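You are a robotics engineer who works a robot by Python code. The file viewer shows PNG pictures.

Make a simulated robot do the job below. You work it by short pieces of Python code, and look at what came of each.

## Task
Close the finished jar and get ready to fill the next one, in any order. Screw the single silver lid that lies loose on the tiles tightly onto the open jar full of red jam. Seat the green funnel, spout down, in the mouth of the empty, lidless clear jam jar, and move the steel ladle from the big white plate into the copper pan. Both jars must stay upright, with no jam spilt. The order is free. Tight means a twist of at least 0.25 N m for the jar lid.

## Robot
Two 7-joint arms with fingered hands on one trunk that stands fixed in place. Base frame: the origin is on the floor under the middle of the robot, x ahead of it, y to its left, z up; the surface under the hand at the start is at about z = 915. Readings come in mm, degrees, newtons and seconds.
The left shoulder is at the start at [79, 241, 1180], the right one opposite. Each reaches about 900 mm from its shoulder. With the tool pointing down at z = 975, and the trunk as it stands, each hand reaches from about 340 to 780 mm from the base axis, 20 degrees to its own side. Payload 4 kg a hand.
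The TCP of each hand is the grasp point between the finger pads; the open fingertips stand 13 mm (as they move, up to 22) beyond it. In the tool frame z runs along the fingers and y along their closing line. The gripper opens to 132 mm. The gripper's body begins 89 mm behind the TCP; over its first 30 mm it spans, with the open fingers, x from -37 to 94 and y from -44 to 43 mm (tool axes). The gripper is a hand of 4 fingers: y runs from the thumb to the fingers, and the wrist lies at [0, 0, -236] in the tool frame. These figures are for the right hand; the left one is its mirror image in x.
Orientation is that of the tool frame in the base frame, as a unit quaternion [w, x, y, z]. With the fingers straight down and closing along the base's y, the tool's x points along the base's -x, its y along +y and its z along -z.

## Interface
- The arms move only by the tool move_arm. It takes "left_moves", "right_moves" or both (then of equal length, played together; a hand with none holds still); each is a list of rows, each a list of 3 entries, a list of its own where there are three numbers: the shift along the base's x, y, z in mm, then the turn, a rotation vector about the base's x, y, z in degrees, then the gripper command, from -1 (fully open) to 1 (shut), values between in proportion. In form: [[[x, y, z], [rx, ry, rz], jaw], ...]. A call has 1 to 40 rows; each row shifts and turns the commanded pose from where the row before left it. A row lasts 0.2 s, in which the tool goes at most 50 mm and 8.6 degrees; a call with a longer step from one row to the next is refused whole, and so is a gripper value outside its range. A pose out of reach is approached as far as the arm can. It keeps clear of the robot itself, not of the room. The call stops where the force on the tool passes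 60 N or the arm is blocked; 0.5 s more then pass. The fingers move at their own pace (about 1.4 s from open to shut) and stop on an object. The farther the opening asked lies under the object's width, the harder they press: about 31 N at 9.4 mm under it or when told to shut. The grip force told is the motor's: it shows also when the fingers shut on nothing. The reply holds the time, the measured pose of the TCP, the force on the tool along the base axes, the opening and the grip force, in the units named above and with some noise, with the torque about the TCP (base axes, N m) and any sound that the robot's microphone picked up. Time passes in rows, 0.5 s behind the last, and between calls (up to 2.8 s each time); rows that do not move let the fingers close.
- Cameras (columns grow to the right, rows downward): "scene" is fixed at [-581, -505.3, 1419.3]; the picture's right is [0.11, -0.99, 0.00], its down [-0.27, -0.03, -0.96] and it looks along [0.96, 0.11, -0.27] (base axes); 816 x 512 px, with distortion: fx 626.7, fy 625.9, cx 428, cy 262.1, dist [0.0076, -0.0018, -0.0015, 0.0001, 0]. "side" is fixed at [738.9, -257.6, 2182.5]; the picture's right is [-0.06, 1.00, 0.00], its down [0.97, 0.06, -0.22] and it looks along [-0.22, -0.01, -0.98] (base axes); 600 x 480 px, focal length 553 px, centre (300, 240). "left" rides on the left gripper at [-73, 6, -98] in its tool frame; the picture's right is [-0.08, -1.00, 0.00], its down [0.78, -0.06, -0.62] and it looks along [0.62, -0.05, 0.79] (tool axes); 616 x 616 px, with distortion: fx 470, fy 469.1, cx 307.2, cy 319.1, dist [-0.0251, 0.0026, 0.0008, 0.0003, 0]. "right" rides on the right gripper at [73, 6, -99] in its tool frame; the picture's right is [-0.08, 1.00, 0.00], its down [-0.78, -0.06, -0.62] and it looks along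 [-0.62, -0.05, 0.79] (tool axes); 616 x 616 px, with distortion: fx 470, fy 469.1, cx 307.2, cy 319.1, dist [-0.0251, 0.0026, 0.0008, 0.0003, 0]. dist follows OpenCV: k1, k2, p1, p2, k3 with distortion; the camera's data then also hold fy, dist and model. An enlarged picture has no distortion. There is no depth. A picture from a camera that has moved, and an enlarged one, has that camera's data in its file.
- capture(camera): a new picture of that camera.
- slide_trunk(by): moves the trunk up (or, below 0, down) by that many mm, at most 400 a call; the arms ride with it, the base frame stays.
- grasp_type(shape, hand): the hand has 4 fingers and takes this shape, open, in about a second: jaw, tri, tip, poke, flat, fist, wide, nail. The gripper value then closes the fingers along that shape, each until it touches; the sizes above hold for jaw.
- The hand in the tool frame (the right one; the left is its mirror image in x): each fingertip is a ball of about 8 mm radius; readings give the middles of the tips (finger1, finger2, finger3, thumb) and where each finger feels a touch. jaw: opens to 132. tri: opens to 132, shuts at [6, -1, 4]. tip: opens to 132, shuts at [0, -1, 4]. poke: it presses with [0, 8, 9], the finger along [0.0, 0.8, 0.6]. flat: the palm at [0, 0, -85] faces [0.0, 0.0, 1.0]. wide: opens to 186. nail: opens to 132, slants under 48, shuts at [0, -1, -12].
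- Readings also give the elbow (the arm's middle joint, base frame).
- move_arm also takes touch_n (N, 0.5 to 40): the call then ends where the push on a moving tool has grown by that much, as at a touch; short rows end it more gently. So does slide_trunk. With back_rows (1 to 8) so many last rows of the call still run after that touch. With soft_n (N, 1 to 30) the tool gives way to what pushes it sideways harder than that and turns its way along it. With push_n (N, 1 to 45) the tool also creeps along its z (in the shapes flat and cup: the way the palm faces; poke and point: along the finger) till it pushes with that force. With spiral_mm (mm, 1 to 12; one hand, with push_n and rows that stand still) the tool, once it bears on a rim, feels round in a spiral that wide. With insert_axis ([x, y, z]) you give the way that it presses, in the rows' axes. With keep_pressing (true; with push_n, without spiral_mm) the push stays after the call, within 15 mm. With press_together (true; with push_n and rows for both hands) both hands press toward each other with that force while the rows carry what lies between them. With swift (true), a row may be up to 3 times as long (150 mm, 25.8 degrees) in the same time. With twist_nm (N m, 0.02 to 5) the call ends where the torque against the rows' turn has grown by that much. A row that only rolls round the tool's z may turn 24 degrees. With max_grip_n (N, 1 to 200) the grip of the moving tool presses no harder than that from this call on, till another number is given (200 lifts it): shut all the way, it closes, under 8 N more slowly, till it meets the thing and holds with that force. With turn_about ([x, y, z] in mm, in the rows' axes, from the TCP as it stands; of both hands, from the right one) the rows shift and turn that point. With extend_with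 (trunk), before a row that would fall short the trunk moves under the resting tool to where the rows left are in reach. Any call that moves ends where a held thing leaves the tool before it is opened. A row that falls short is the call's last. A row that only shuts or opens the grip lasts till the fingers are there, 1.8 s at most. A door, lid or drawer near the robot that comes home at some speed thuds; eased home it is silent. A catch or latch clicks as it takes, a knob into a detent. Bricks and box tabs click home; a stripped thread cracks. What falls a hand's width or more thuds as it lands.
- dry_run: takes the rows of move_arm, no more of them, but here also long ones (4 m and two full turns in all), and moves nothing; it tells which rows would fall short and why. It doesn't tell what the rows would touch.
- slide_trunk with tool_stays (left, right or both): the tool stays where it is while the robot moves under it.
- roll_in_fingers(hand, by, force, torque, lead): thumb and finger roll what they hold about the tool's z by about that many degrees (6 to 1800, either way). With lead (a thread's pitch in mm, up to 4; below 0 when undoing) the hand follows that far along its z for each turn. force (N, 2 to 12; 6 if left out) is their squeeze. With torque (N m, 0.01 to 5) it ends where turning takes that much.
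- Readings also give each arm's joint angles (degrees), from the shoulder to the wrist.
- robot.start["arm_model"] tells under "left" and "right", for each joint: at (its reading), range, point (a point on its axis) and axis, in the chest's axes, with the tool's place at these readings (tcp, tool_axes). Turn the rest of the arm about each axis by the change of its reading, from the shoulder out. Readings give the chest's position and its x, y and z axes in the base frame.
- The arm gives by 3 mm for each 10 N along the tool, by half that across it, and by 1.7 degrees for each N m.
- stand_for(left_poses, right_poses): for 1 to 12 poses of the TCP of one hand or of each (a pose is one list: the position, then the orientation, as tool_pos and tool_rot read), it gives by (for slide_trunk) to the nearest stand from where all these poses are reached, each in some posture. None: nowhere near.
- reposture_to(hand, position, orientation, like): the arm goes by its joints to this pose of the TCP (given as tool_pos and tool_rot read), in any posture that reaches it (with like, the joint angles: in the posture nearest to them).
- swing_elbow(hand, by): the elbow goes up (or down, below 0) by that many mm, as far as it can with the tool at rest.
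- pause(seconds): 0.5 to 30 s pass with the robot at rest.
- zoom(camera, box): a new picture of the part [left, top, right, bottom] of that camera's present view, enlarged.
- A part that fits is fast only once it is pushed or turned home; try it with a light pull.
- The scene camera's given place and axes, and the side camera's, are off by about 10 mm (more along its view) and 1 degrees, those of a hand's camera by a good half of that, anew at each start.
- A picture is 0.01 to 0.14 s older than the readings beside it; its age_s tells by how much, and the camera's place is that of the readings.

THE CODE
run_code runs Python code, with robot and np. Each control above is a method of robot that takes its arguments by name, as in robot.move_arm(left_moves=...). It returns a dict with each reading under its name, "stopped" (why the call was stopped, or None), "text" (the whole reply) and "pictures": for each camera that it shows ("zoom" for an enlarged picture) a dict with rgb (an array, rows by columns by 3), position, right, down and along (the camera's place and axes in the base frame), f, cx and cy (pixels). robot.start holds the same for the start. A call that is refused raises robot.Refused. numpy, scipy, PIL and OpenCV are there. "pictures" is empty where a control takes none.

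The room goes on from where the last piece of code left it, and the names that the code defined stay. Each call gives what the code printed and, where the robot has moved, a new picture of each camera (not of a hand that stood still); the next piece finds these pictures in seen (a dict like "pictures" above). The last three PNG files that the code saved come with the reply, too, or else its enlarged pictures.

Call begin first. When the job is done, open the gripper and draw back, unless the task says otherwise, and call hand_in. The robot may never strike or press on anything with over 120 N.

Request:
begin()

```text
The code runs in /workdir/runs/start0.
t: 0.0
left_tool_pos: [388.4, -39.0, 1395.5]
left_tool_rot: [0.001, -0.001, 1.0, -0.001]
left_contact_force: [0.1, 0.7, 0.4]
left_torque: [0.01, 0.0, -0.01]
left_grip_width: 132.2
left_finger_force: 0.1
left_shape: jaw
left_fingertips: [[-23.5, 73.5, 4.7], [-0.9, 73.6, 4.5], [22.7, 74.4, 5.4], [0.2, -77.0, 4.5]]
left_joint angles: [156.6, -1.5, 80.6, 54.1, 147.6, 115.2, -25.9]
left_elbow: [251.4, 201.7, 1474.1]
right_tool_pos: [370.6, -510.0, 1413.5]
right_tool_rot: [0.0, -0.001, 1.0, 0.0]
right_contact_force: [-0.6, 0.6, -0.7]
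right_torque: [-0.02, -0.01, 0.0]
right_grip_width: 131.8
right_finger_force: 0.1
right_shape: jaw
right_fingertips: [[22.8, 74.0, 5.5], [-0.4, 74.3, 4.6], [-23.2, 74.0, 5.2], [0.8, -74.7, 4.2]]
right_joint angles: [162.3, 1.0, -73.6, 54.4, -154.8, 115.2, 29.2]
right_elbow: [228.2, -277.7, 1487.6]
trunk travel left (down, up): [-193.0, 158.0]
chest position: [58.6, -0.2, 1181.3]
chest axes: [[0.9939, 0.0002, -0.1103], [-0.0002, 1.0, 0.0], [0.1103, 0.0, 0.9939]]
at 0 s; pictures: scene, right, left, side
```

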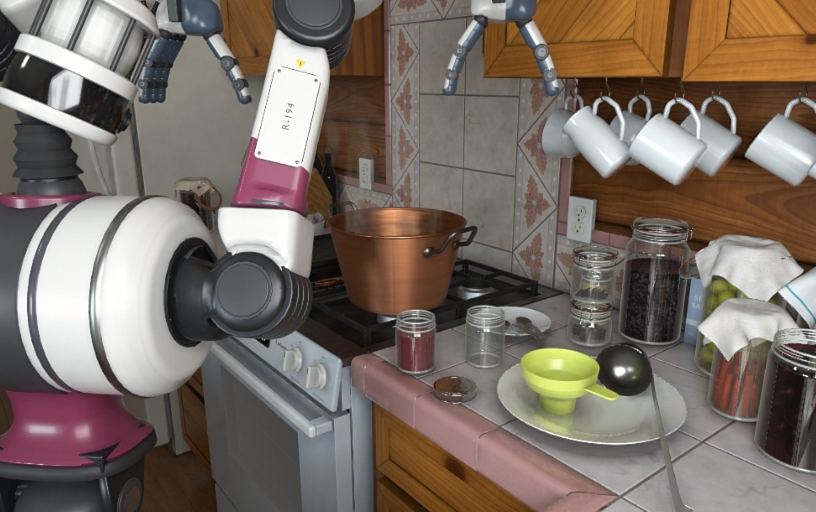

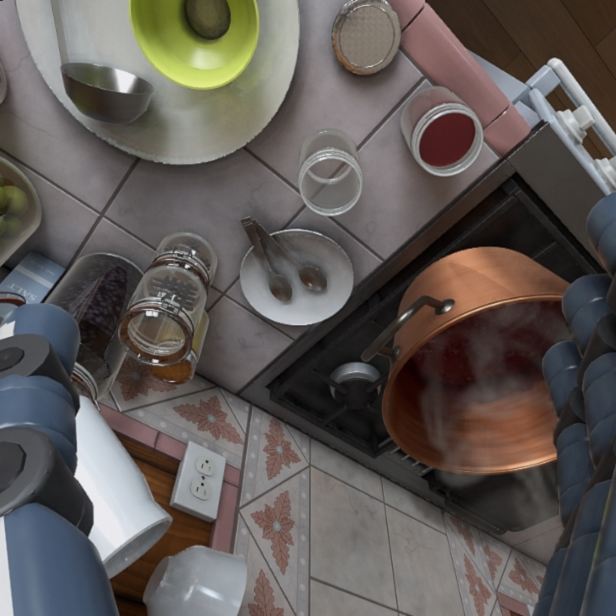

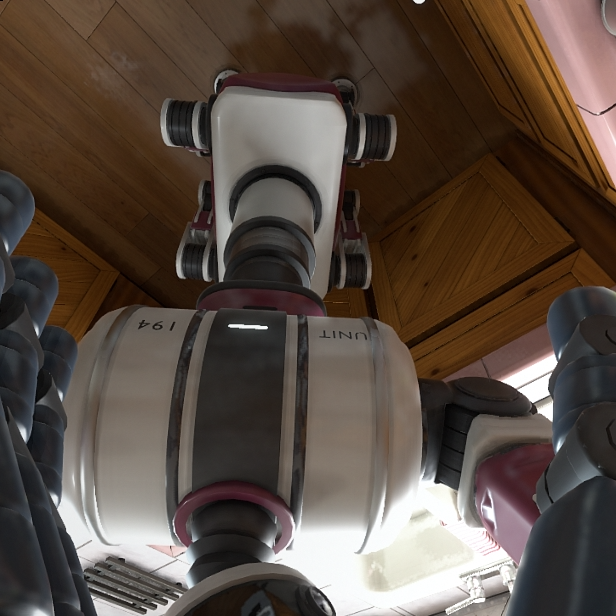

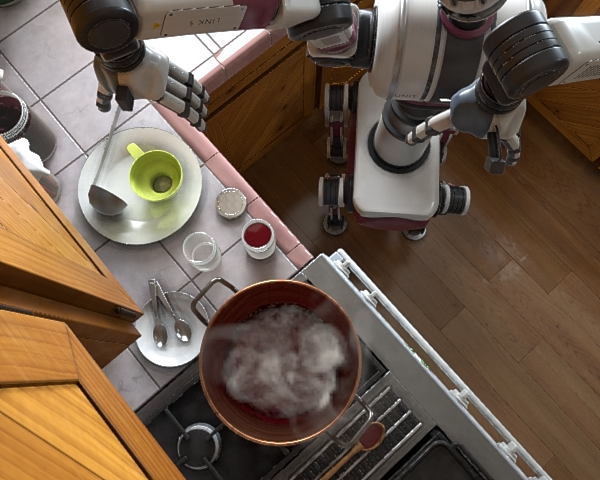

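```python
import json
print(robot.start.keys())
for k,v in robot.start['pictures'].items():
    print(k, {a:(b if a!='rgb' else b.shape) for a,b in v.items()})
print(robot.start['arm_model'])
from PIL import Image
def save(name, rgb): Image.fromarray(np.asarray(rgb).astype(np.uint8)).save(name)
z1=robot.zoom(camera='scene', box=[380,280,720,512])
z2=robot.zoom(camera='side', box=[60,90,300,290])
z3=robot.zoom(camera='right', box=[280,0,520,240])
print({a:(b if a!='rgb' else b.shape) for a,b in z1['pictures']['zoom'].items()})
```

```text
dict_keys(['stopped', 'text', 't', 'left_tool_pos', 'left_tool_rot', 'left_contact_force', 'left_torque', 'left_grip_width', 'left_finger_force', 'left_shape', 'left_fingertips', 'left_joint angles', 'left_elbow', 'right_tool_pos', 'right_tool_rot', 'right_contact_force', 'right_torque', 'right_grip_width', 'right_finger_force', 'right_shape', 'right_fingertips', 'right_joint angles', 'right_elbow', 'trunk travel left (down, up)', 'chest position', 'chest axes', 'pictures', 'arm_model'])
scene {'position': array([-581. , -505.3, 1419.3]), 'right': array([ 0.1107, -0.9939,  0.    ]), 'down': array([-0.2713, -0.0302, -0.962 ]), 'along': array([ 0.9561,  0.1065, -0.273 ]), 'f': 626.7, 'cx': 428.0, 'cy': 262.1, 'fy': 625.9, 'dist': array([ 0.0076, -0.0018, -0.0015,  0.0001,  0.    ]), 'model': 'radial', 'age_s': 0.103, 'rgb': (512, 816, 3)}
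right {'position': array([ 296.8, -504.2, 1511.9]), 'right': array([ 0.075 ,  0.9972, -0.001 ]), 'down': array([ 0.785 , -0.0585,  0.6167]), 'along': array([ 0.615 , -0.0471, -0.7872]), 'f': 470.0, 'cx': 307.2, 'cy': 319.1, 'fy': 469.1, 'dist': array([-0.0251,  0.0026,  0.0008,  0.0003,  0.    ]), 'model': 'radial', 'age_s': 0.112, 'rgb': (616, 616, 3)}
left {'position': array([ 461.4,  -32.7, 1496. ]), 'right': array([ 0.08  , -0.9968,  0.0019]), 'down': array([-0.7848, -0.0619,  0.6165]), 'along': array([-0.6145, -0.0508, -0.7873]), 'f': 470.0, 'cx': 307.2, 'cy': 319.1, 'fy': 469.1, 'dist': array([-0.0251,  0.0026,  0.0008,  0.0003,  0.    ]), 'model': 'radial', 'age_s': 0.116, 'rgb': (616, 616, 3)}
side {'position': array([ 738.9, -257.6, 2182.5]), 'right': array([-0.0579,  0.9983,  0.    ]), 'down': array([ 0.9738,  0.0565, -0.2205]), 'along': array([-0.2201, -0.0128, -0.9754]), 'f': 552.8, 'cx': 300.0, 'cy': 240.0, 'age_s': 0.106, 'rgb': (480, 600, 3)}
{'left': {'at': [156.65, -1.46, 80.59, 54.05, 147.57, 115.16, -25.86], 'range': [[-66.0, 170.0], [-23.0, 147.0], [-147.0, 147.0], [2.0, 144.0], [-164.0, 164.0], [-115.0, 115.0], [-172.0, 172.0]], 'point': [[20.0, 170.2, 0.0], [20.0, 241.2, 0.0], [60.8, 238.6, 94.5], [160.3, 202.4, 312.3], [202.6, 137.0, 383.9], [277.2, -38.3, 484.6], [283.3, -38.3, 430.0]], 'axis': [[0.0, -1.0, 0.0], [-0.9181, 0.0, 0.3964], [-0.3962, 0.0255, -0.9178], [0.9074, 0.1635, -0.3872], [-0.3461, 0.8134, -0.4676], [0.8937, 0.4375, 0.0994], [-0.1112, 0.0014, 0.9938]], 'slides': [False, False, False, False, False, False, False], 'tcp': [303.4, -38.6, 249.7], 'tool_axes': [[-0.9938, -0.0015, -0.1112], [-0.0013, 1.0, -0.0015], [0.1112, -0.0014, -0.9938]]}, 'right': {'at': [162.34, 0.98, -73.56, 54.38, -154.77, 115.16, 29.18], 'range': [[-66.0, 170.0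], [-23.0, 147.0], [-147.0, 147.0], [2.0, 144.0], [-164.0, 164.0], [-115.0, 115.0], [-172.0, 172.0]], 'point': [[20.0, -170.2, 0.0], [20.0, -241.2, 0.0], [51.2, -243.0, 98.1], [132.2, -276.3, 323.9], [174.7, -339.7, 397.1], [259.1, -509.8, 498.9], [265.2, -509.8, 444.2]], 'axis': [[0.0, -1.0, 0.0], [0.9529, 0.0, -0.3034], [0.3034, -0.0171, 0.9527], [0.9154, 0.2831, -0.2864], [0.3919, -0.7895, 0.4724], [0.8674, 0.4882, 0.0963], [0.1109, -0.0011, -0.9938]], 'slides': [False, False, False, False, False, False, False], 'tcp': [285.4, -510.0, 264.0], 'tool_axes': [[-0.9938, -0.0008, -0.1109], [-0.0007, 1.0, -0.0011], [0.1109, -0.0011, -0.9938]]}}
{'position': array([-581. , -505.3, 1419.3]), 'right': array([ 0.1107, -0.9939,  0.    ]), 'down': array([-0.2713, -0.0302, -0.962 ]), 'along': array([ 0.9561,  0.1065, -0.273 ]), 'f': 1375.0, 'cx': 140.6, 'cy': -39.5, 'age_s': 0.103, 'rgb': (510, 816, 3)}
at 0 s; pictures: 002_zoom.png, 003_zoom.png, 004_zoom.png
```

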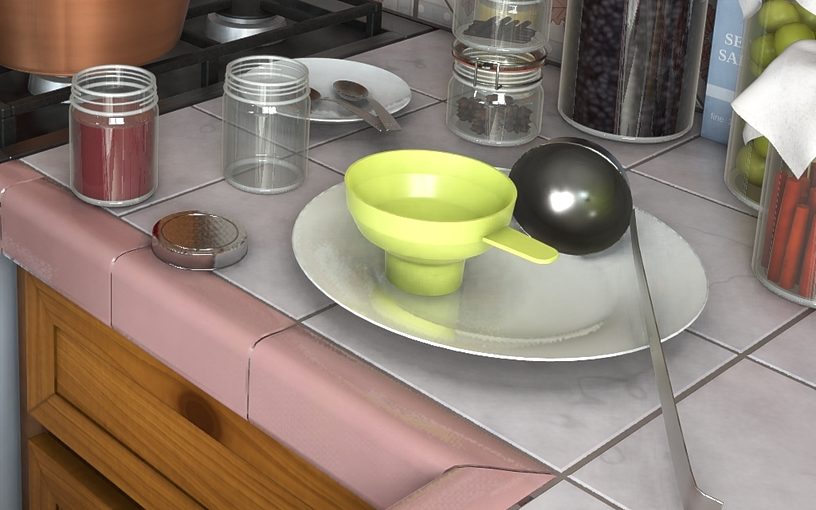

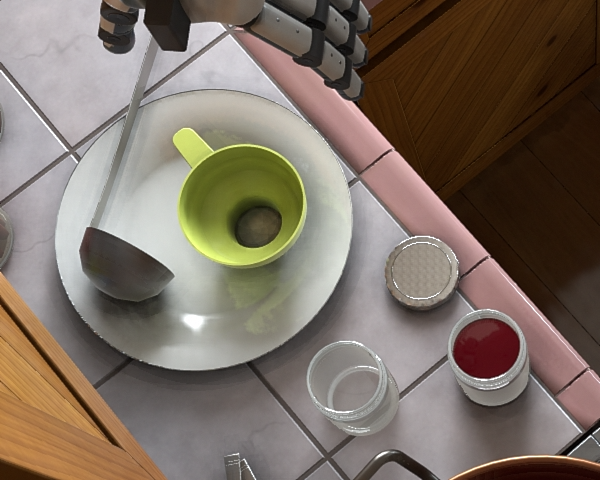

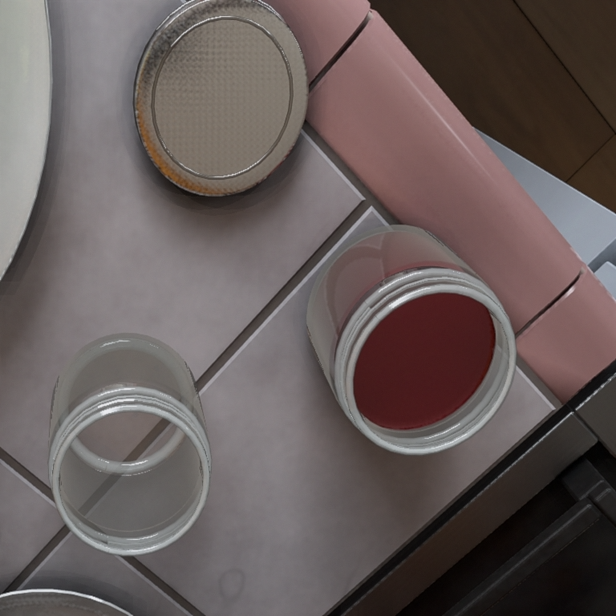

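```python
import cv2
from scipy.spatial.transform import Rotation as Rot
from scipy.optimize import least_squares
np.set_printoptions(precision=2, suppress=True, linewidth=160)
def KD(p):
    K=np.array([[p['f'],0,p['cx']],[0,p.get('fy',p['f']),p['cy']],[0,0,1.]])
    D=np.array(p.get('dist',np.zeros(5)),float)
    return K,D
def camR(p):
    return np.array([p['right'],p['down'],p['along']],float)
def ray(p,u,v):
    K,D=KD(p)
    x,y=cv2.undistortPoints(np.array([[[u,v]]],float),K,D)[0,0]
    d=camR(p).T@np.array([x,y,1.])
    return np.array(p['position'],float), d/np.linalg.norm(d)
def onz(p,u,v,z):
    o,d=ray(p,u,v); return o+d*(z-o[2])/d[2]
def proj(p,P):
    K,D=KD(p)
    P=np.atleast_2d(np.array(P,float))
    c=(P-np.array(p['position']))@camR(p).T
    return cv2.projectPoints(c,np.zeros(3),np.zeros(3),K,D)[0][:,0]
def tri(*obs):
    A=np.zeros((3,3));b=np.zeros(3);rs=[]
    for p,u,v in obs:
        o,d=ray(p,u,v);M=np.eye(3)-np.outer(d,d);A+=M;b+=M@o;rs.append((o,M))
    X=np.linalg.solve(A,b)
    return X,[round(float(np.linalg.norm(M@(X-o))),1) for o,M in rs]
Z1,Z2,Z3=[z['pictures']['zoom'] for z in (z1,z2,z3)]
S0=robot.start['pictures']
print('lid top',tri((Z1,199,232),(Z2,423,268),(Z3,222,97)))
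print('jam rim',tri((Z1,113,78),(Z2,487,347),(Z3,430,370)))
print('empty rim',tri((Z1,267,67),(Z2,346,378),(Z3,131,480)))
print('funnel rim',tri((Z1,431,185),(Z2,242,204)))
print('funnel tab',tri((Z1,548,257),(Z2,184,131)))
print('pan',tri((S0['scene'],398,220),(S0['side'],281,361)))
for n,uv in dict(lid=(423,268),jam=(487,347),emp=(346,378)).items(): print(n,onz(Z2,*uv,930),onz(Z2,*uv,1010))
for u,v in [(40,5),(200,290)]: print(onz(S0['side'],u,v,915))
z=robot.zoom(camera='scene', box=[560,320,816,512])
z=robot.zoom(camera='side', box=[0,0,240,192])
z=robot.zoom(camera='scene', box=[300,160,560,340])
```

```text
lid top (array([ 371.76, -443.85,  931.44]), [1.5, 3.1, 3.3])
jam rim (array([ 466.36, -366.32, 1016.74]), [2.7, 3.1, 4.4])
empty rim (array([ 502.99, -491.13, 1018.35]), [2.3, 3.3, 4.3])
funnel rim (array([ 339.27, -609.77,  995.45]), [2.2, 2.2])
funnel tab (array([ 263.84, -679.05,  982.05]), [3.0, 3.0])
pan (array([ 733.87, -293.29, 1136.63]), [0.2, 0.2])
lid [ 373.07 -441.39  930.  ] [ 396.43 -429.65 1010.  ]
jam [ 449.04 -372.6   930.  ] [ 467.55 -365.25 1010.  ]
emp [ 487.57 -506.14  930.  ] [ 503.63 -490.26 1010.  ]
[-133.5  -985.54  915.  ]
[ 584.12 -497.36  915.  ]
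at 0 s; pictures: 005_zoom.png, 006_zoom.png, 007_zoom.png
```

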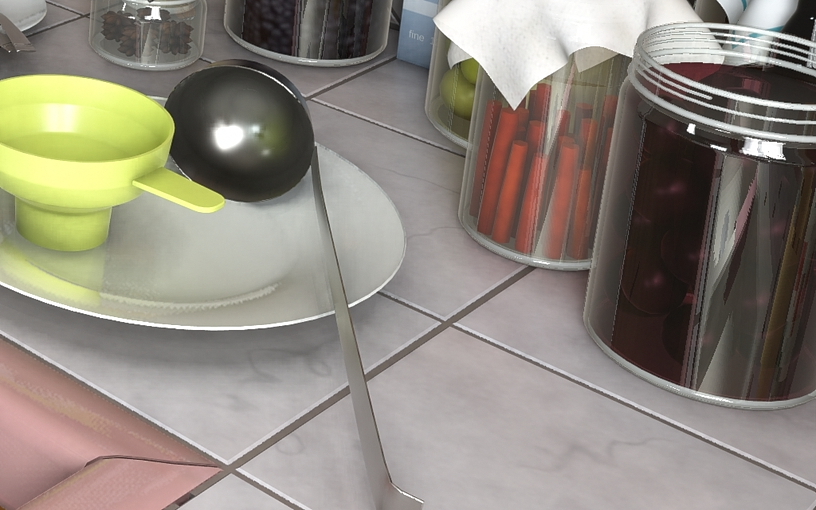

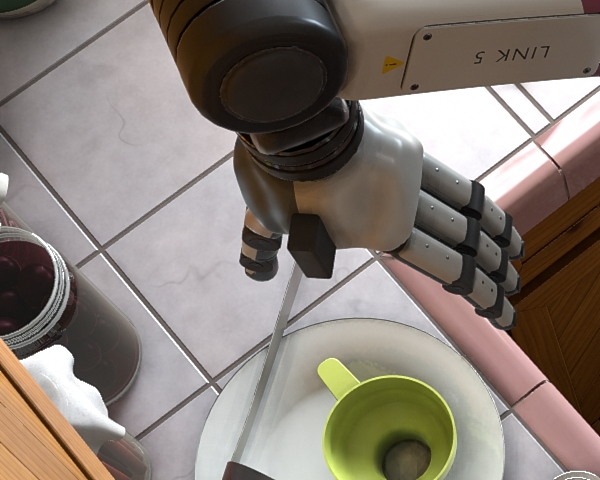

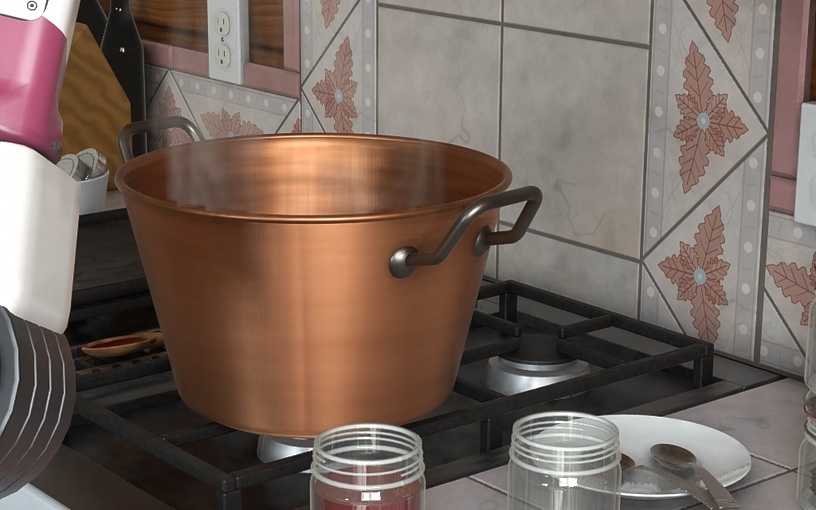

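```python
sc,sd=S0['scene'],S0['side']
for uv in [(141,313),(135,322),(140,337),(102,368)]:
    print(uv,tri((sc,485,78),(sd,*uv)))
for uv in [(0,140),(70,227),(141,313)]:
    print('cab',onz(sd,*uv,1370))
print('counter edge',[onz(sd,*uv,915) for uv in [(160,107),(245,172),(314,256),(335,250),(550,478),(280,35)]])
for a in np.linspace(0,2*np.pi,8,endpoint=False): pass
print('pan rim',[onz(sd,*uv,1137) for uv in [(200,361),(362,361),(281,280),(281,443),(218,280),(193,305),(370,412)]])
Z4=robot.zoom(camera='scene', box=[560,320,816,512])['pictures']['zoom']
Z5=robot.zoom(camera='side', box=[0,0,240,192])['pictures']['zoom']
# ladle: handle/bowl junction
print('junction',tri((Z4,315,145),(Z2,92,228)))
print('plate',[onz(Z2,*uv,940) for uv in [(55,245),(353,225),(205,89),(205,371)]])
print('funnel rim',[onz(Z2,*uv,995) for uv in [(178,205),(306,205),(242,144),(242,268)]])
print('lid',[onz(Z2,*uv,928) for uv in [(386,270),(460,270)]])
print('jam',[onz(Z2,*uv,1016) for uv in [(448,347),(526,347)]])
z=robot.zoom(camera='side', box=[0,120,300,480])
z=robot.zoom(camera='right', box=[0,0,300,200])
```

```text
(141, 313) (array([ 682.89, -475.67, 1430.84]), [0.8, 0.8])
(135, 322) (array([ 695.42, -478.52, 1431.9 ]), [4.1, 4.1])
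(140, 337) (array([ 714.84, -474.04, 1430.87]), [0.1, 0.1])
(102, 368) (array([ 757.23, -493.64, 1438.42]), [21.7, 21.7])
cab [ 422.04 -748.12 1370.  ]
cab [ 555.57 -617.27 1370.  ]
cab [ 678.36 -494.17 1370.  ]
counter edge [array([ 134.62, -641.31,  915.  ]), array([ 292.29, -416.76,  915.  ]), array([ 489.24, -239.37,  915.  ]), array([ 472.11, -191.04,  915.  ]), array([943.73, 290.69, 915.  ]), array([ -82.52, -356.7 ,  915.  ])]
pan rim [array([ 742.5 , -442.48, 1137.  ]), array([ 725.17, -143.69, 1137.  ]), array([ 583.19, -302.97, 1137.  ]), array([ 876.95, -283.69, 1137.  ]), array([ 590.15, -422.96, 1137.  ]), array([ 640.35, -465.78, 1137.  ]), array([ 814.57, -126.22, 1137.  ])]
junction (array([ 363.83, -757.19,  973.24]), [2.6, 2.6])
plate [array([ 373.47, -801.74,  940.  ]), array([ 336.09, -512.36,  940.  ]), array([ 201.61, -675.03,  940.  ]), array([ 490.57, -639.73,  940.  ])]
funnel rim [array([ 343.77, -667.68,  995.  ]), array([ 336.78, -547.23,  995.  ]), array([ 279.38, -614.51,  995.  ]), array([ 401.82, -600.32,  995.  ])]
lid [array([ 376.64, -477.88,  928.  ]), array([ 372.42, -405.14,  928.  ])]
jam [array([ 470.98, -399.88, 1016.  ]), array([ 466.9 , -329.53, 1016.  ])]
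at 0 s; pictures: 009_zoom.png, 010_zoom.png, 011_zoom.png
```

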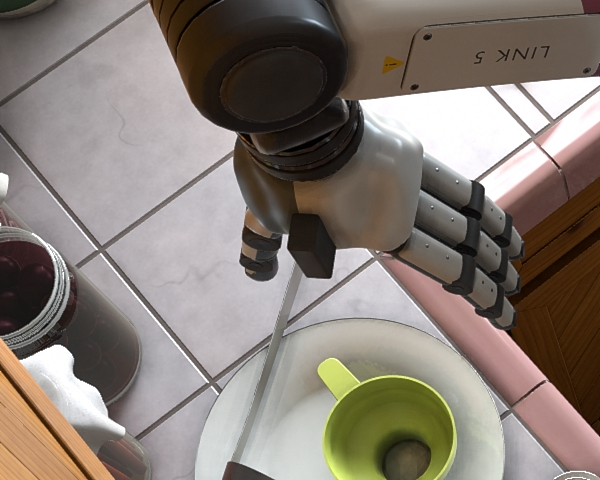

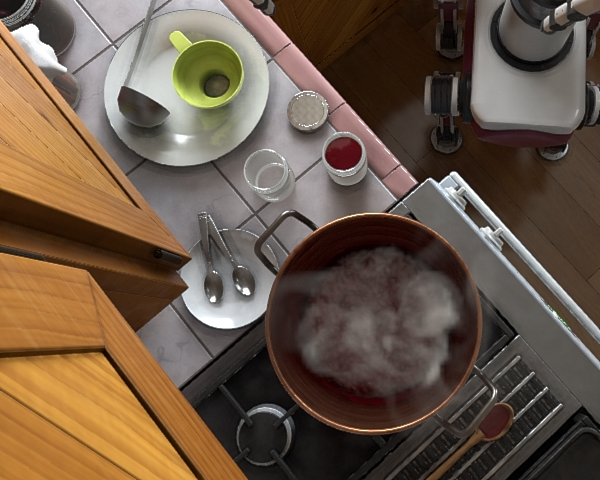

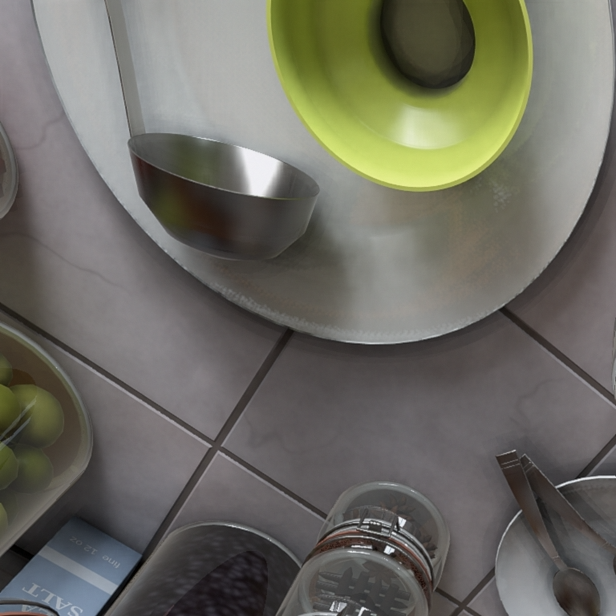

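```python
ST={'last':robot.start}
JAW={'left':-1.,'right':-1.}
def upd(r):
    if 'right_tool_pos' in r: ST['last']=r
    return r
def pos(h): return np.array(ST['last'][h+'_tool_pos'],float)
def q2R(q): return Rot.from_quat([q[1],q[2],q[3],q[0]])
def R2q(R): x,y,z,w=R.as_quat(); return [float(w),float(x),float(y),float(z)]
def rot(h): return q2R(ST['last'][h+'_tool_rot'])
DOWN=Rot.from_matrix(np.diag([-1.,1,-1]))
def yawR(a): return Rot.from_euler('z',a,degrees=True)*DOWN
def axesR(z,y):
    z=np.array(z,float);z/=np.linalg.norm(z);y=np.array(y,float);y-=z*(y@z);y/=np.linalg.norm(y)
    return Rot.from_matrix(np.c_[np.cross(y,z),y,z])
def rows(p0,R0,p1,R1,jaw,step=30,astep=6):
    d=np.array(p1,float)-p0; w=np.degrees((R1*R0.inv()).as_rotvec())
    n=int(max(1,np.ceil(np.linalg.norm(d)/step),np.ceil(np.linalg.norm(w)/astep)))
    return [[(d/n).tolist(),(w/n).tolist(),float(jaw)] for _ in range(n)]
def path(h,wps,jaw=None,step=30,astep=6):
    p,R=pos(h),rot(h);out=[]
    if jaw is None: jaw=JAW[h]
    for p1,R1 in wps:
        p1=p if p1 is None else np.array(p1,float); R1=R if R1 is None else R1
        out+=rows(p,R,p1,R1,jaw,step,astep);p,R=p1,R1
    return out
def show(h,r=None):
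    r=r or ST['last']
    M=rot(h).as_matrix()
    print(h,'t',r['t'],'pos',pos(h),'x',M[:,0],'z',M[:,2],'F',r[h+'_contact_force'],'T',r[h+'_torque'],'w',r[h+'_grip_width'],'gf',r[h+'_finger_force'],'\n   q',r[h+'_joint angles'],'elbow',r[h+'_elbow'],'stopped',r['stopped'])
    extra={k:v for k,v in r.items() if ('touch' in k or 'sound' in k)}
    if extra: print('   ',extra)
def mv(h,rs,**kw):
    for i in range(0,len(rs),40):
        r=upd(robot.move_arm(**{h+'_moves':rs[i:i+40]},**kw))
        JAW[h]=rs[min(i+39,len(rs)-1)][2]
        if r['stopped']: break
    show(h); return r
def go(h,p=None,R=None,jaw=None,step=30,astep=6,**kw):
    return mv(h,path(h,[(p,R)],jaw,step,astep),**kw)
def dry(h,wps):
    r=robot.dry_run(**{h+'_moves':path(h,wps,step=400,astep=45)}); print(r['text']); return r
def cap(c): return robot.capture(camera=c)['pictures'][c]
def zoom(c,box): return robot.zoom(camera=c,box=[int(b) for b in box])['pictures']['zoom']
r=dry('right',[((300,-560,1300),DOWN),((130,-690,1230),DOWN)])
print(r.keys())
```

```text
every row is in reach
right fingertips at the last pose, as now bent (base frame): [[108.0, -616.0, 1224.0], [131.0, -616.0, 1224.0], [154.0, -616.0, 1224.0], [131.0, -765.0, 1225.0]]
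dict_keys(['stopped', 'text', 'every row is in reach', 'right fingertips at the last pose, as now bent (base frame)', 'pictures'])
at 0 s; pictures: scene, side
```

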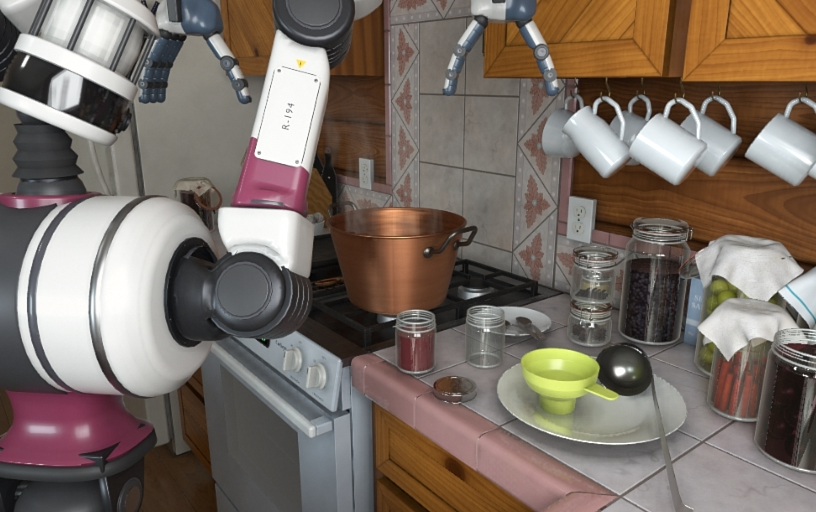

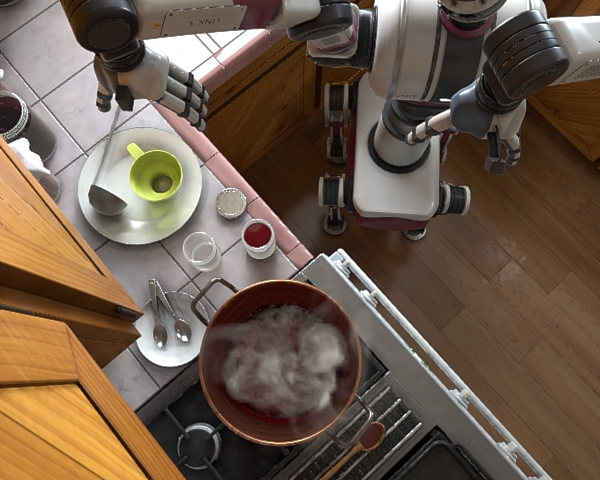

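```python
r=go('right',(300,-560,1300),DOWN)
V1=r['pictures']['right']; save('v1.png',V1['rgb'])
r=go('right',(130,-690,1230),DOWN)
V2=r['pictures']['right']
print(r['text'])
```

```text
right t 1.6 pos [ 301.5 -559.1 1298. ] x [-1. -0. -0.] z [ 0.  0. -1.] F [-0.4, -1.2, -0.5] T [0.02, -0.04, -0.02] w 131.8 gf 0.0 
   q [152.0, -3.6, -92.7, 85.5, -145.3, 98.2, 2.3] elbow [272.7, -249.1, 1466.2] stopped None
Traceback (most recent call last):
  File "code5", line 2, in <module>
    V1=r['pictures']['right']; save('v1.png',V1['rgb'])
       ~~~~~~~~~~~~~^^^^^^^^^
KeyError: 'right'
at 2 s; pictures: scene, right, side
```

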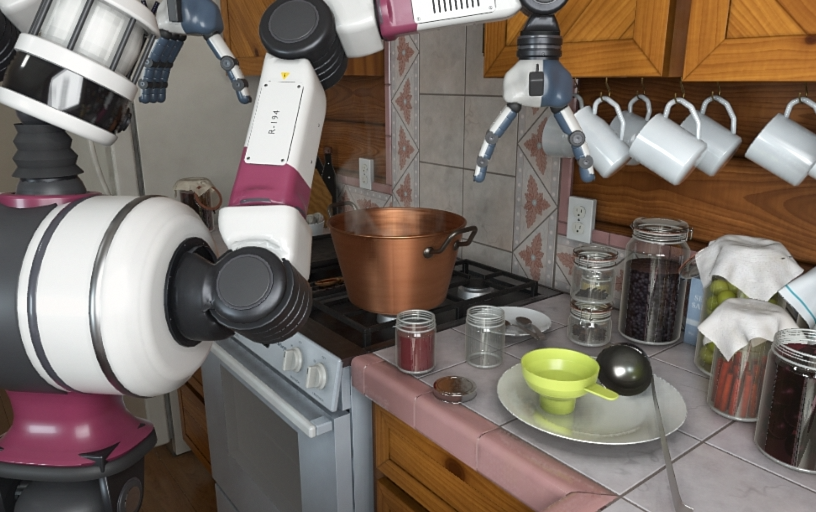

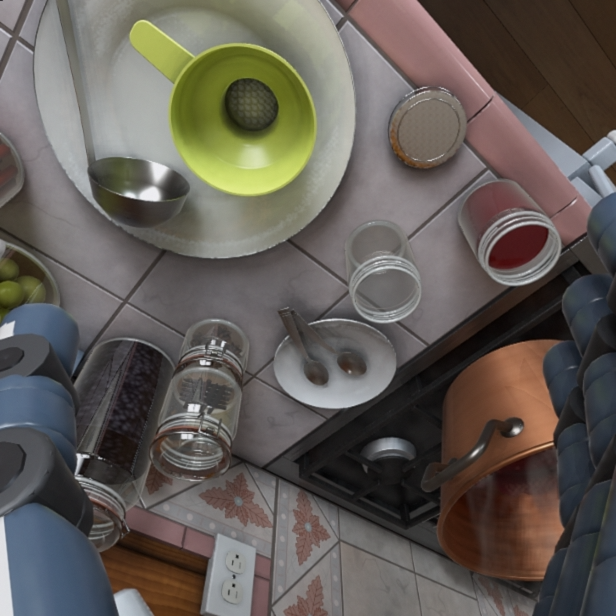

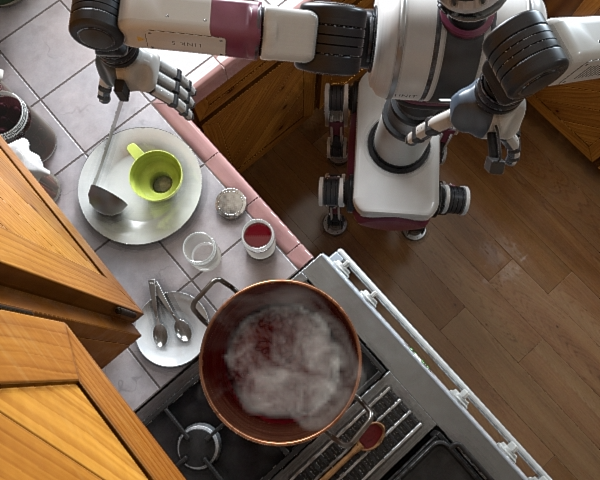

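```python
V1=seen['right']
V1z=zoom('right',[330,60,590,330])
r=go('right',(130,-690,1230),DOWN)
V2=cap('right')
print(r['text'])
```

```text
right t 3.6 pos [ 129.2 -692.2 1232.1] x [-1. -0. -0.] z [ 0.  0. -1.] F [-0.2, -0.1, 0.1] T [-0.04, 0.02, -0.01] w 131.8 gf 0.1 
   q [149.5, 23.0, -113.0, 82.2, -137.5, 92.8, -26.8] elbow [252.1, -399.0, 1429.1] stopped None
t: 3.6
left_tool_pos: [388.4, -38.7, 1395.5]
left_tool_rot: [0.001, -0.001, 1.0, -0.001]
left_contact_force: [-0.1, -0.1, 0.2]
left_torque: [-0.01, -0.02, 0.01]
left_grip_width: 132.2
left_finger_force: 0.0
left_shape: jaw
left_fingertips: [[-23.5, 73.5, 4.7], [-0.9, 73.6, 4.5], [22.7, 74.4, 5.4], [0.2, -77.0, 4.5]]
left_joint angles: [156.6, -1.4, 80.6, 54.1, 147.6, 115.1, -25.8]
left_elbow: [252.9, 204.8, 1473.1]
right_tool_pos: [129.2, -692.2, 1232.1]
right_tool_rot: [0.001, -0.001, 1.0, 0.0]
right_contact_force: [-0.2, -0.1, 0.1]
right_torque: [-0.04, 0.02, -0.01]
right_grip_width: 131.8
right_finger_force: 0.1
right_shape: jaw
right_fingertips: [[22.8, 74.0, 5.5], [-0.4, 74.3, 4.6], [-23.2, 74.0, 5.2], [0.8, -74.7, 4.2]]
right_joint angles: [149.5, 23.0, -113.0, 82.2, -137.5, 92.8, -26.8]
right_elbow: [252.1, -399.0, 1429.1]
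right joints allow a turn about the tool's z of: [210.0, -160.0]
trunk travel left (down, up): [-193.0, 158.0]
chest position: [58.5, 0.1, 1181.4]
chest axes: [[0.9939, -0.0001, -0.11], [0.0, 1.0, -0.0003], [0.11, 0.0003, 0.9939]]
at 4 s; pictures: scene, right, side, 016_zoom.png
```

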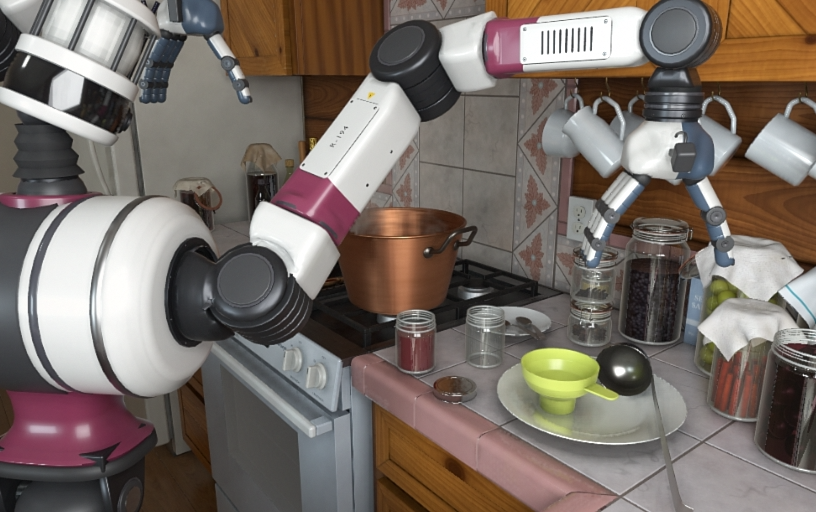

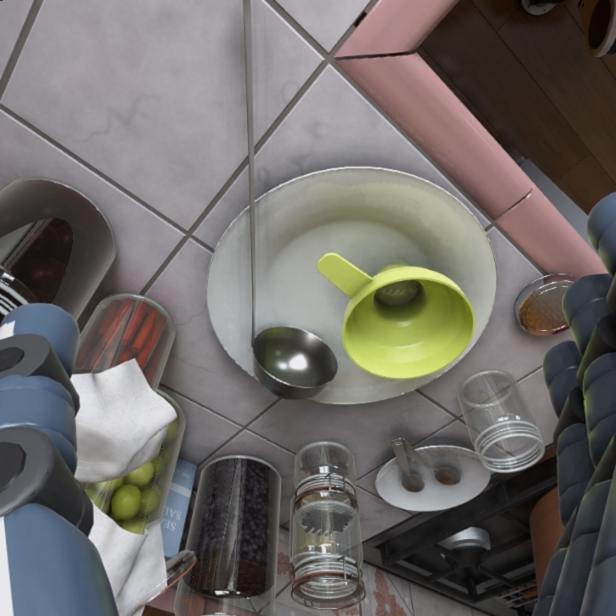

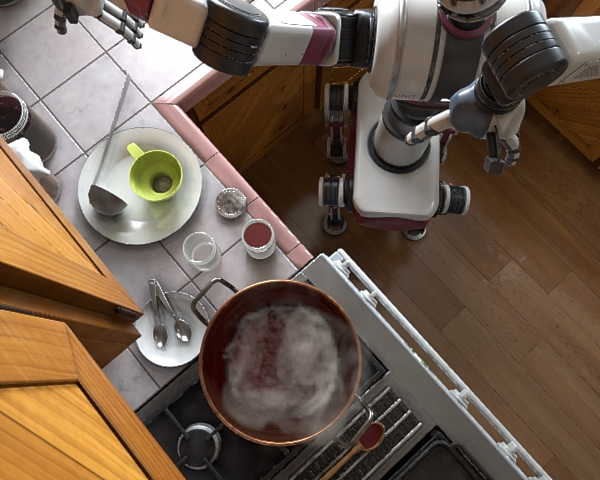

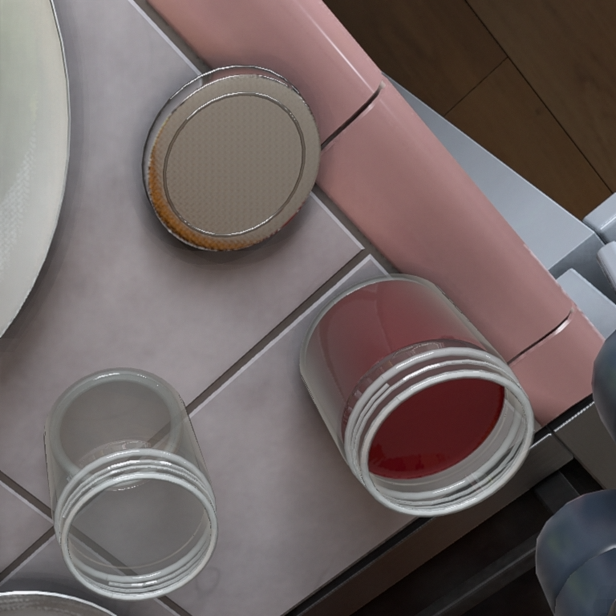

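```python
V2z=zoom('right',[200,180,500,480])
SD1=zoom('side',[50,50,250,230])
SC1=zoom('scene',[600,330,816,512])
r=go('right',(40,-640,1200),DOWN)
V3=cap('right')
save('a.png',V2z['rgb']);save('b.png',SD1['rgb']);save('c.png',SC1['rgb'])
```

```text
right t 5.1 pos [  40.1 -638.3 1198.8] x [-1. -0. -0.] z [ 0.  0. -1.] F [0.8, -0.2, 0.2] T [0.0, 0.0, 0.03] w 131.8 gf 0.0 
   q [150.3, 22.4, -121.7, 99.4, -138.2, 85.7, -44.3] elbow [245.4, -395.3, 1439.3] stopped None
at 5 s; pictures: scene, right, side, a.png, b.png, c.png
```

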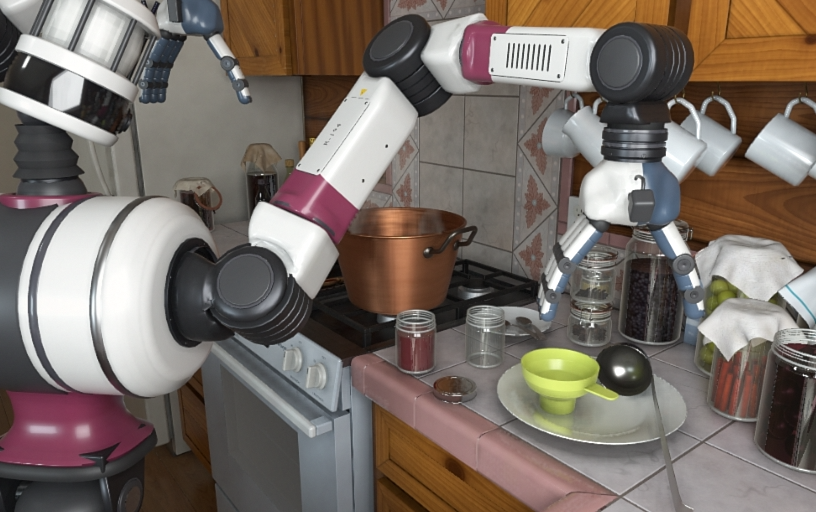

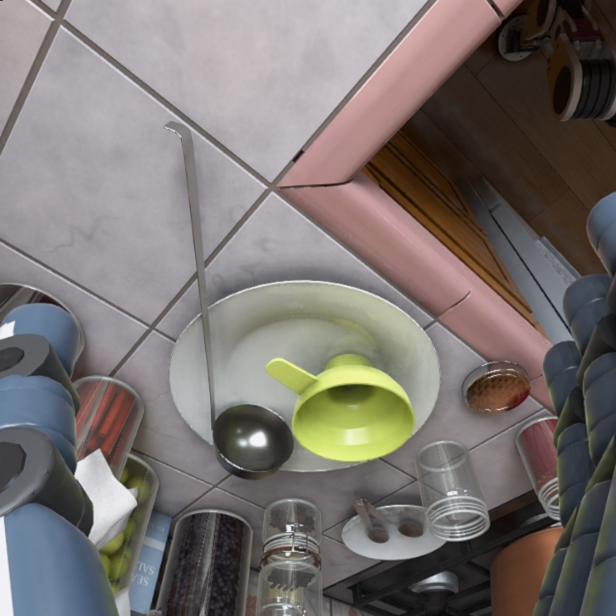

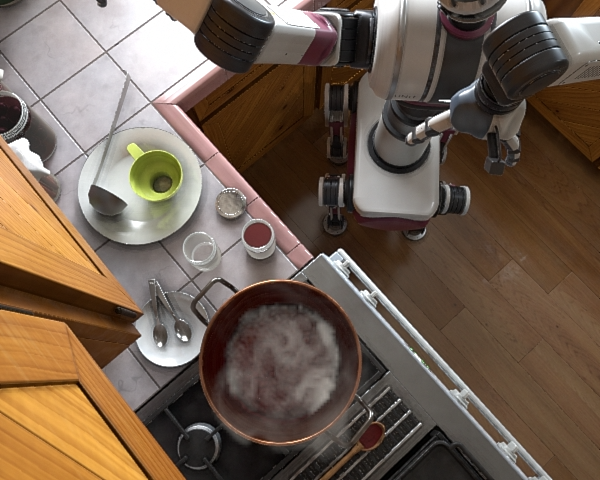

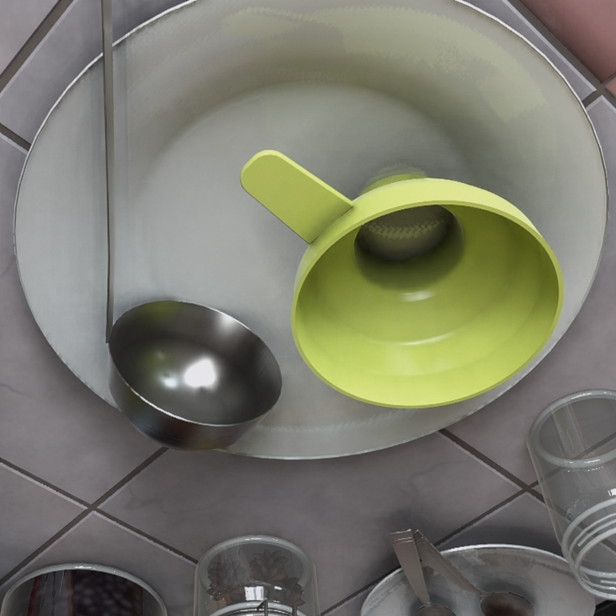

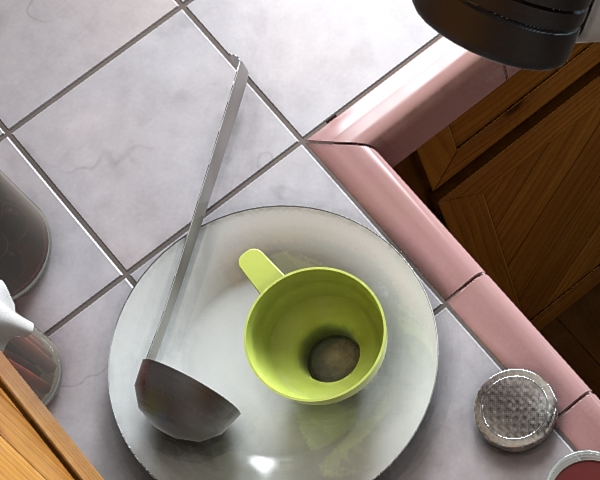

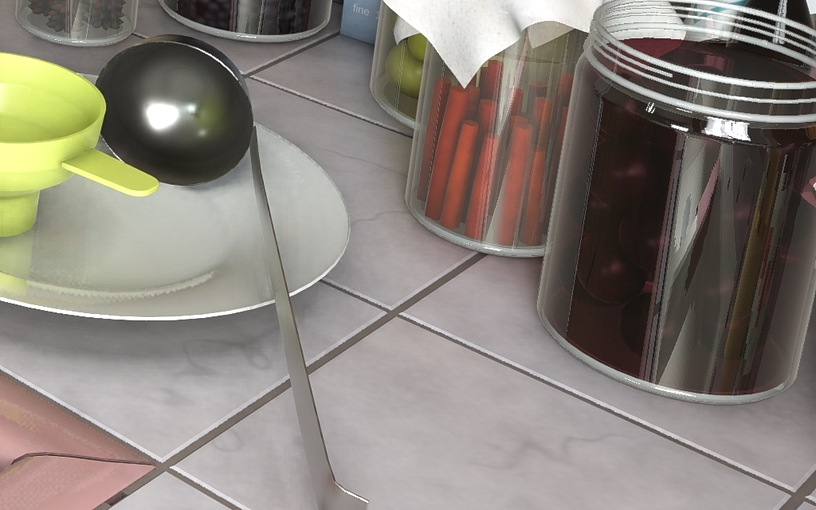

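```python
V3z=zoom('right',[100,100,340,340])
V3z2=zoom('right',[130,290,340,500])
TP={}
TP['V3']=(pos('right'),rot('right'))
print('A',tri((V2,330,60),(V3,273,188),(SD1,304,141),(SC1,163,467)))
print('B',tri((V2,189,235),(V3,152,327),(SD1,128,276),(SC1,393,312)))
print('C',tri((V2,245,428),(V1,125,301),(SC1,246,78),(S0['right'],102,214)))
dry('right',[((200,-600,1180),yawR(-80))])
```

```text
A (array([ 123.44, -670.8 ,  913.9 ]), [2.5, 3.0, 6.4, 2.4])
B (array([ 265.98, -815.25,  915.72]), [3.8, 4.2, 6.4, 2.4])
C (array([ 556.2 , -806.4 ,  920.24]), [3.4, 1.6, 4.1, 0.7])
every row is in reach
right fingertips at the last pose, as now bent (base frame): [[270.0, -566.0, 1175.0], [273.0, -588.0, 1175.0], [277.0, -611.0, 1175.0], [127.0, -613.0, 1177.0]]
at 5 s; pictures: scene, side, 026_zoom.png, 027_zoom.png
```

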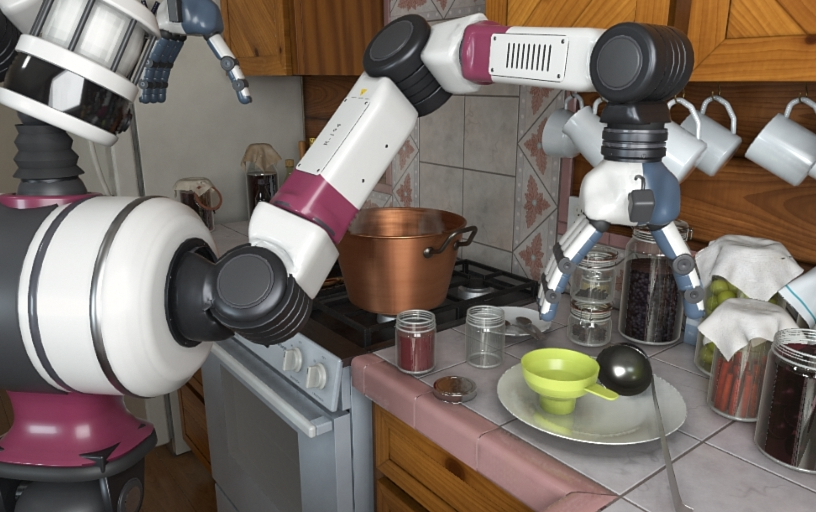

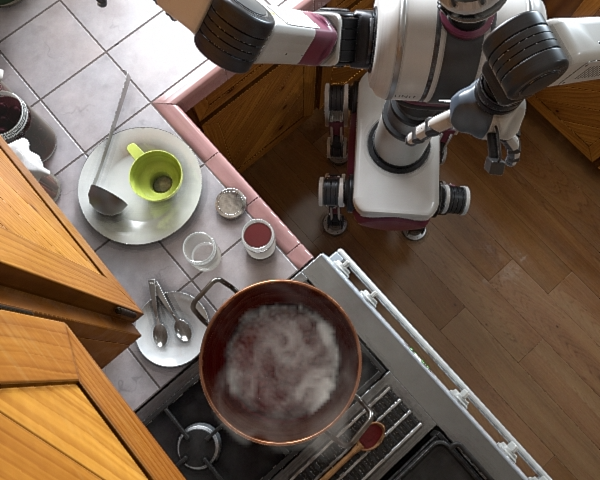

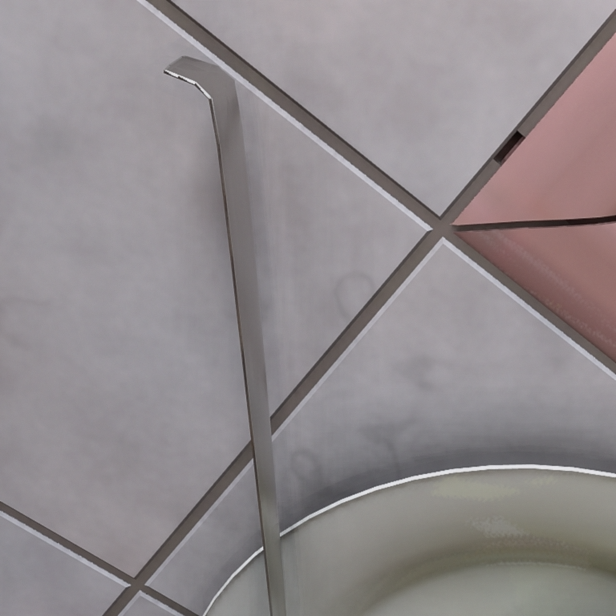

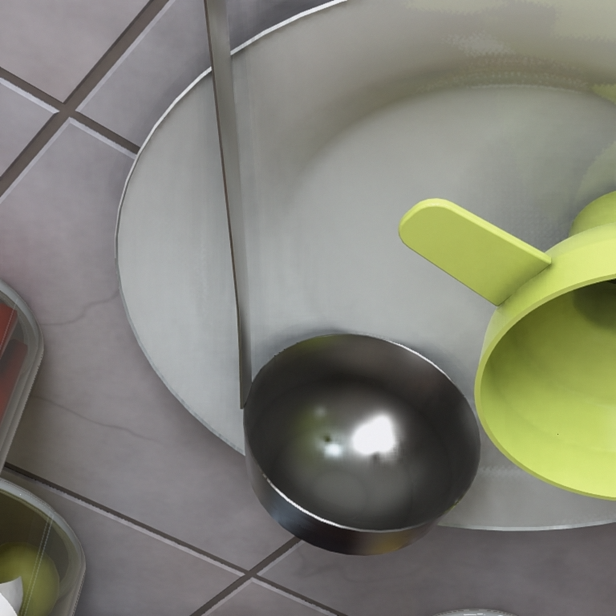

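```python
r=go('right',(200,-570,1180),yawR(-80))
robot.pause(seconds=0.5)
V4=cap('right'); V4z=zoom('right',[100,50,550,500])
r=go('right',(330,-600,1200),yawR(-150))
robot.pause(seconds=0.5)
V5=cap('right')
save('a.png',V4['rgb']);save('b.png',V4z['rgb'])
```

```text
right t 8.3 pos [ 200.8 -570.1 1180.7] x [-0.17  0.99  0.  ] z [-0.01  0.   -1.  ] F [0.3, -0.2, 0.2] T [0.03, 0.02, -0.01] w 131.8 gf 0.1 
   q [125.6, 6.3, -116.0, 111.0, -125.7, 97.9, 43.8] elbow [367.8, -307.3, 1354.2] stopped None
right t 11.7 pos [ 329.4 -600.2 1199.8] x [ 0.87  0.5  -0.  ] z [ 0. -0. -1.] F [0.1, -0.8, 0.2] T [-0.02, -0.01, -0.01] w 131.8 gf 0.1 
   q [126.4, 3.9, -106.0, 90.9, -120.8, 101.4, 137.9] elbow [366.6, -296.6, 1357.6] stopped None
at 12 s; pictures: scene, right, side, a.png, b.png
```

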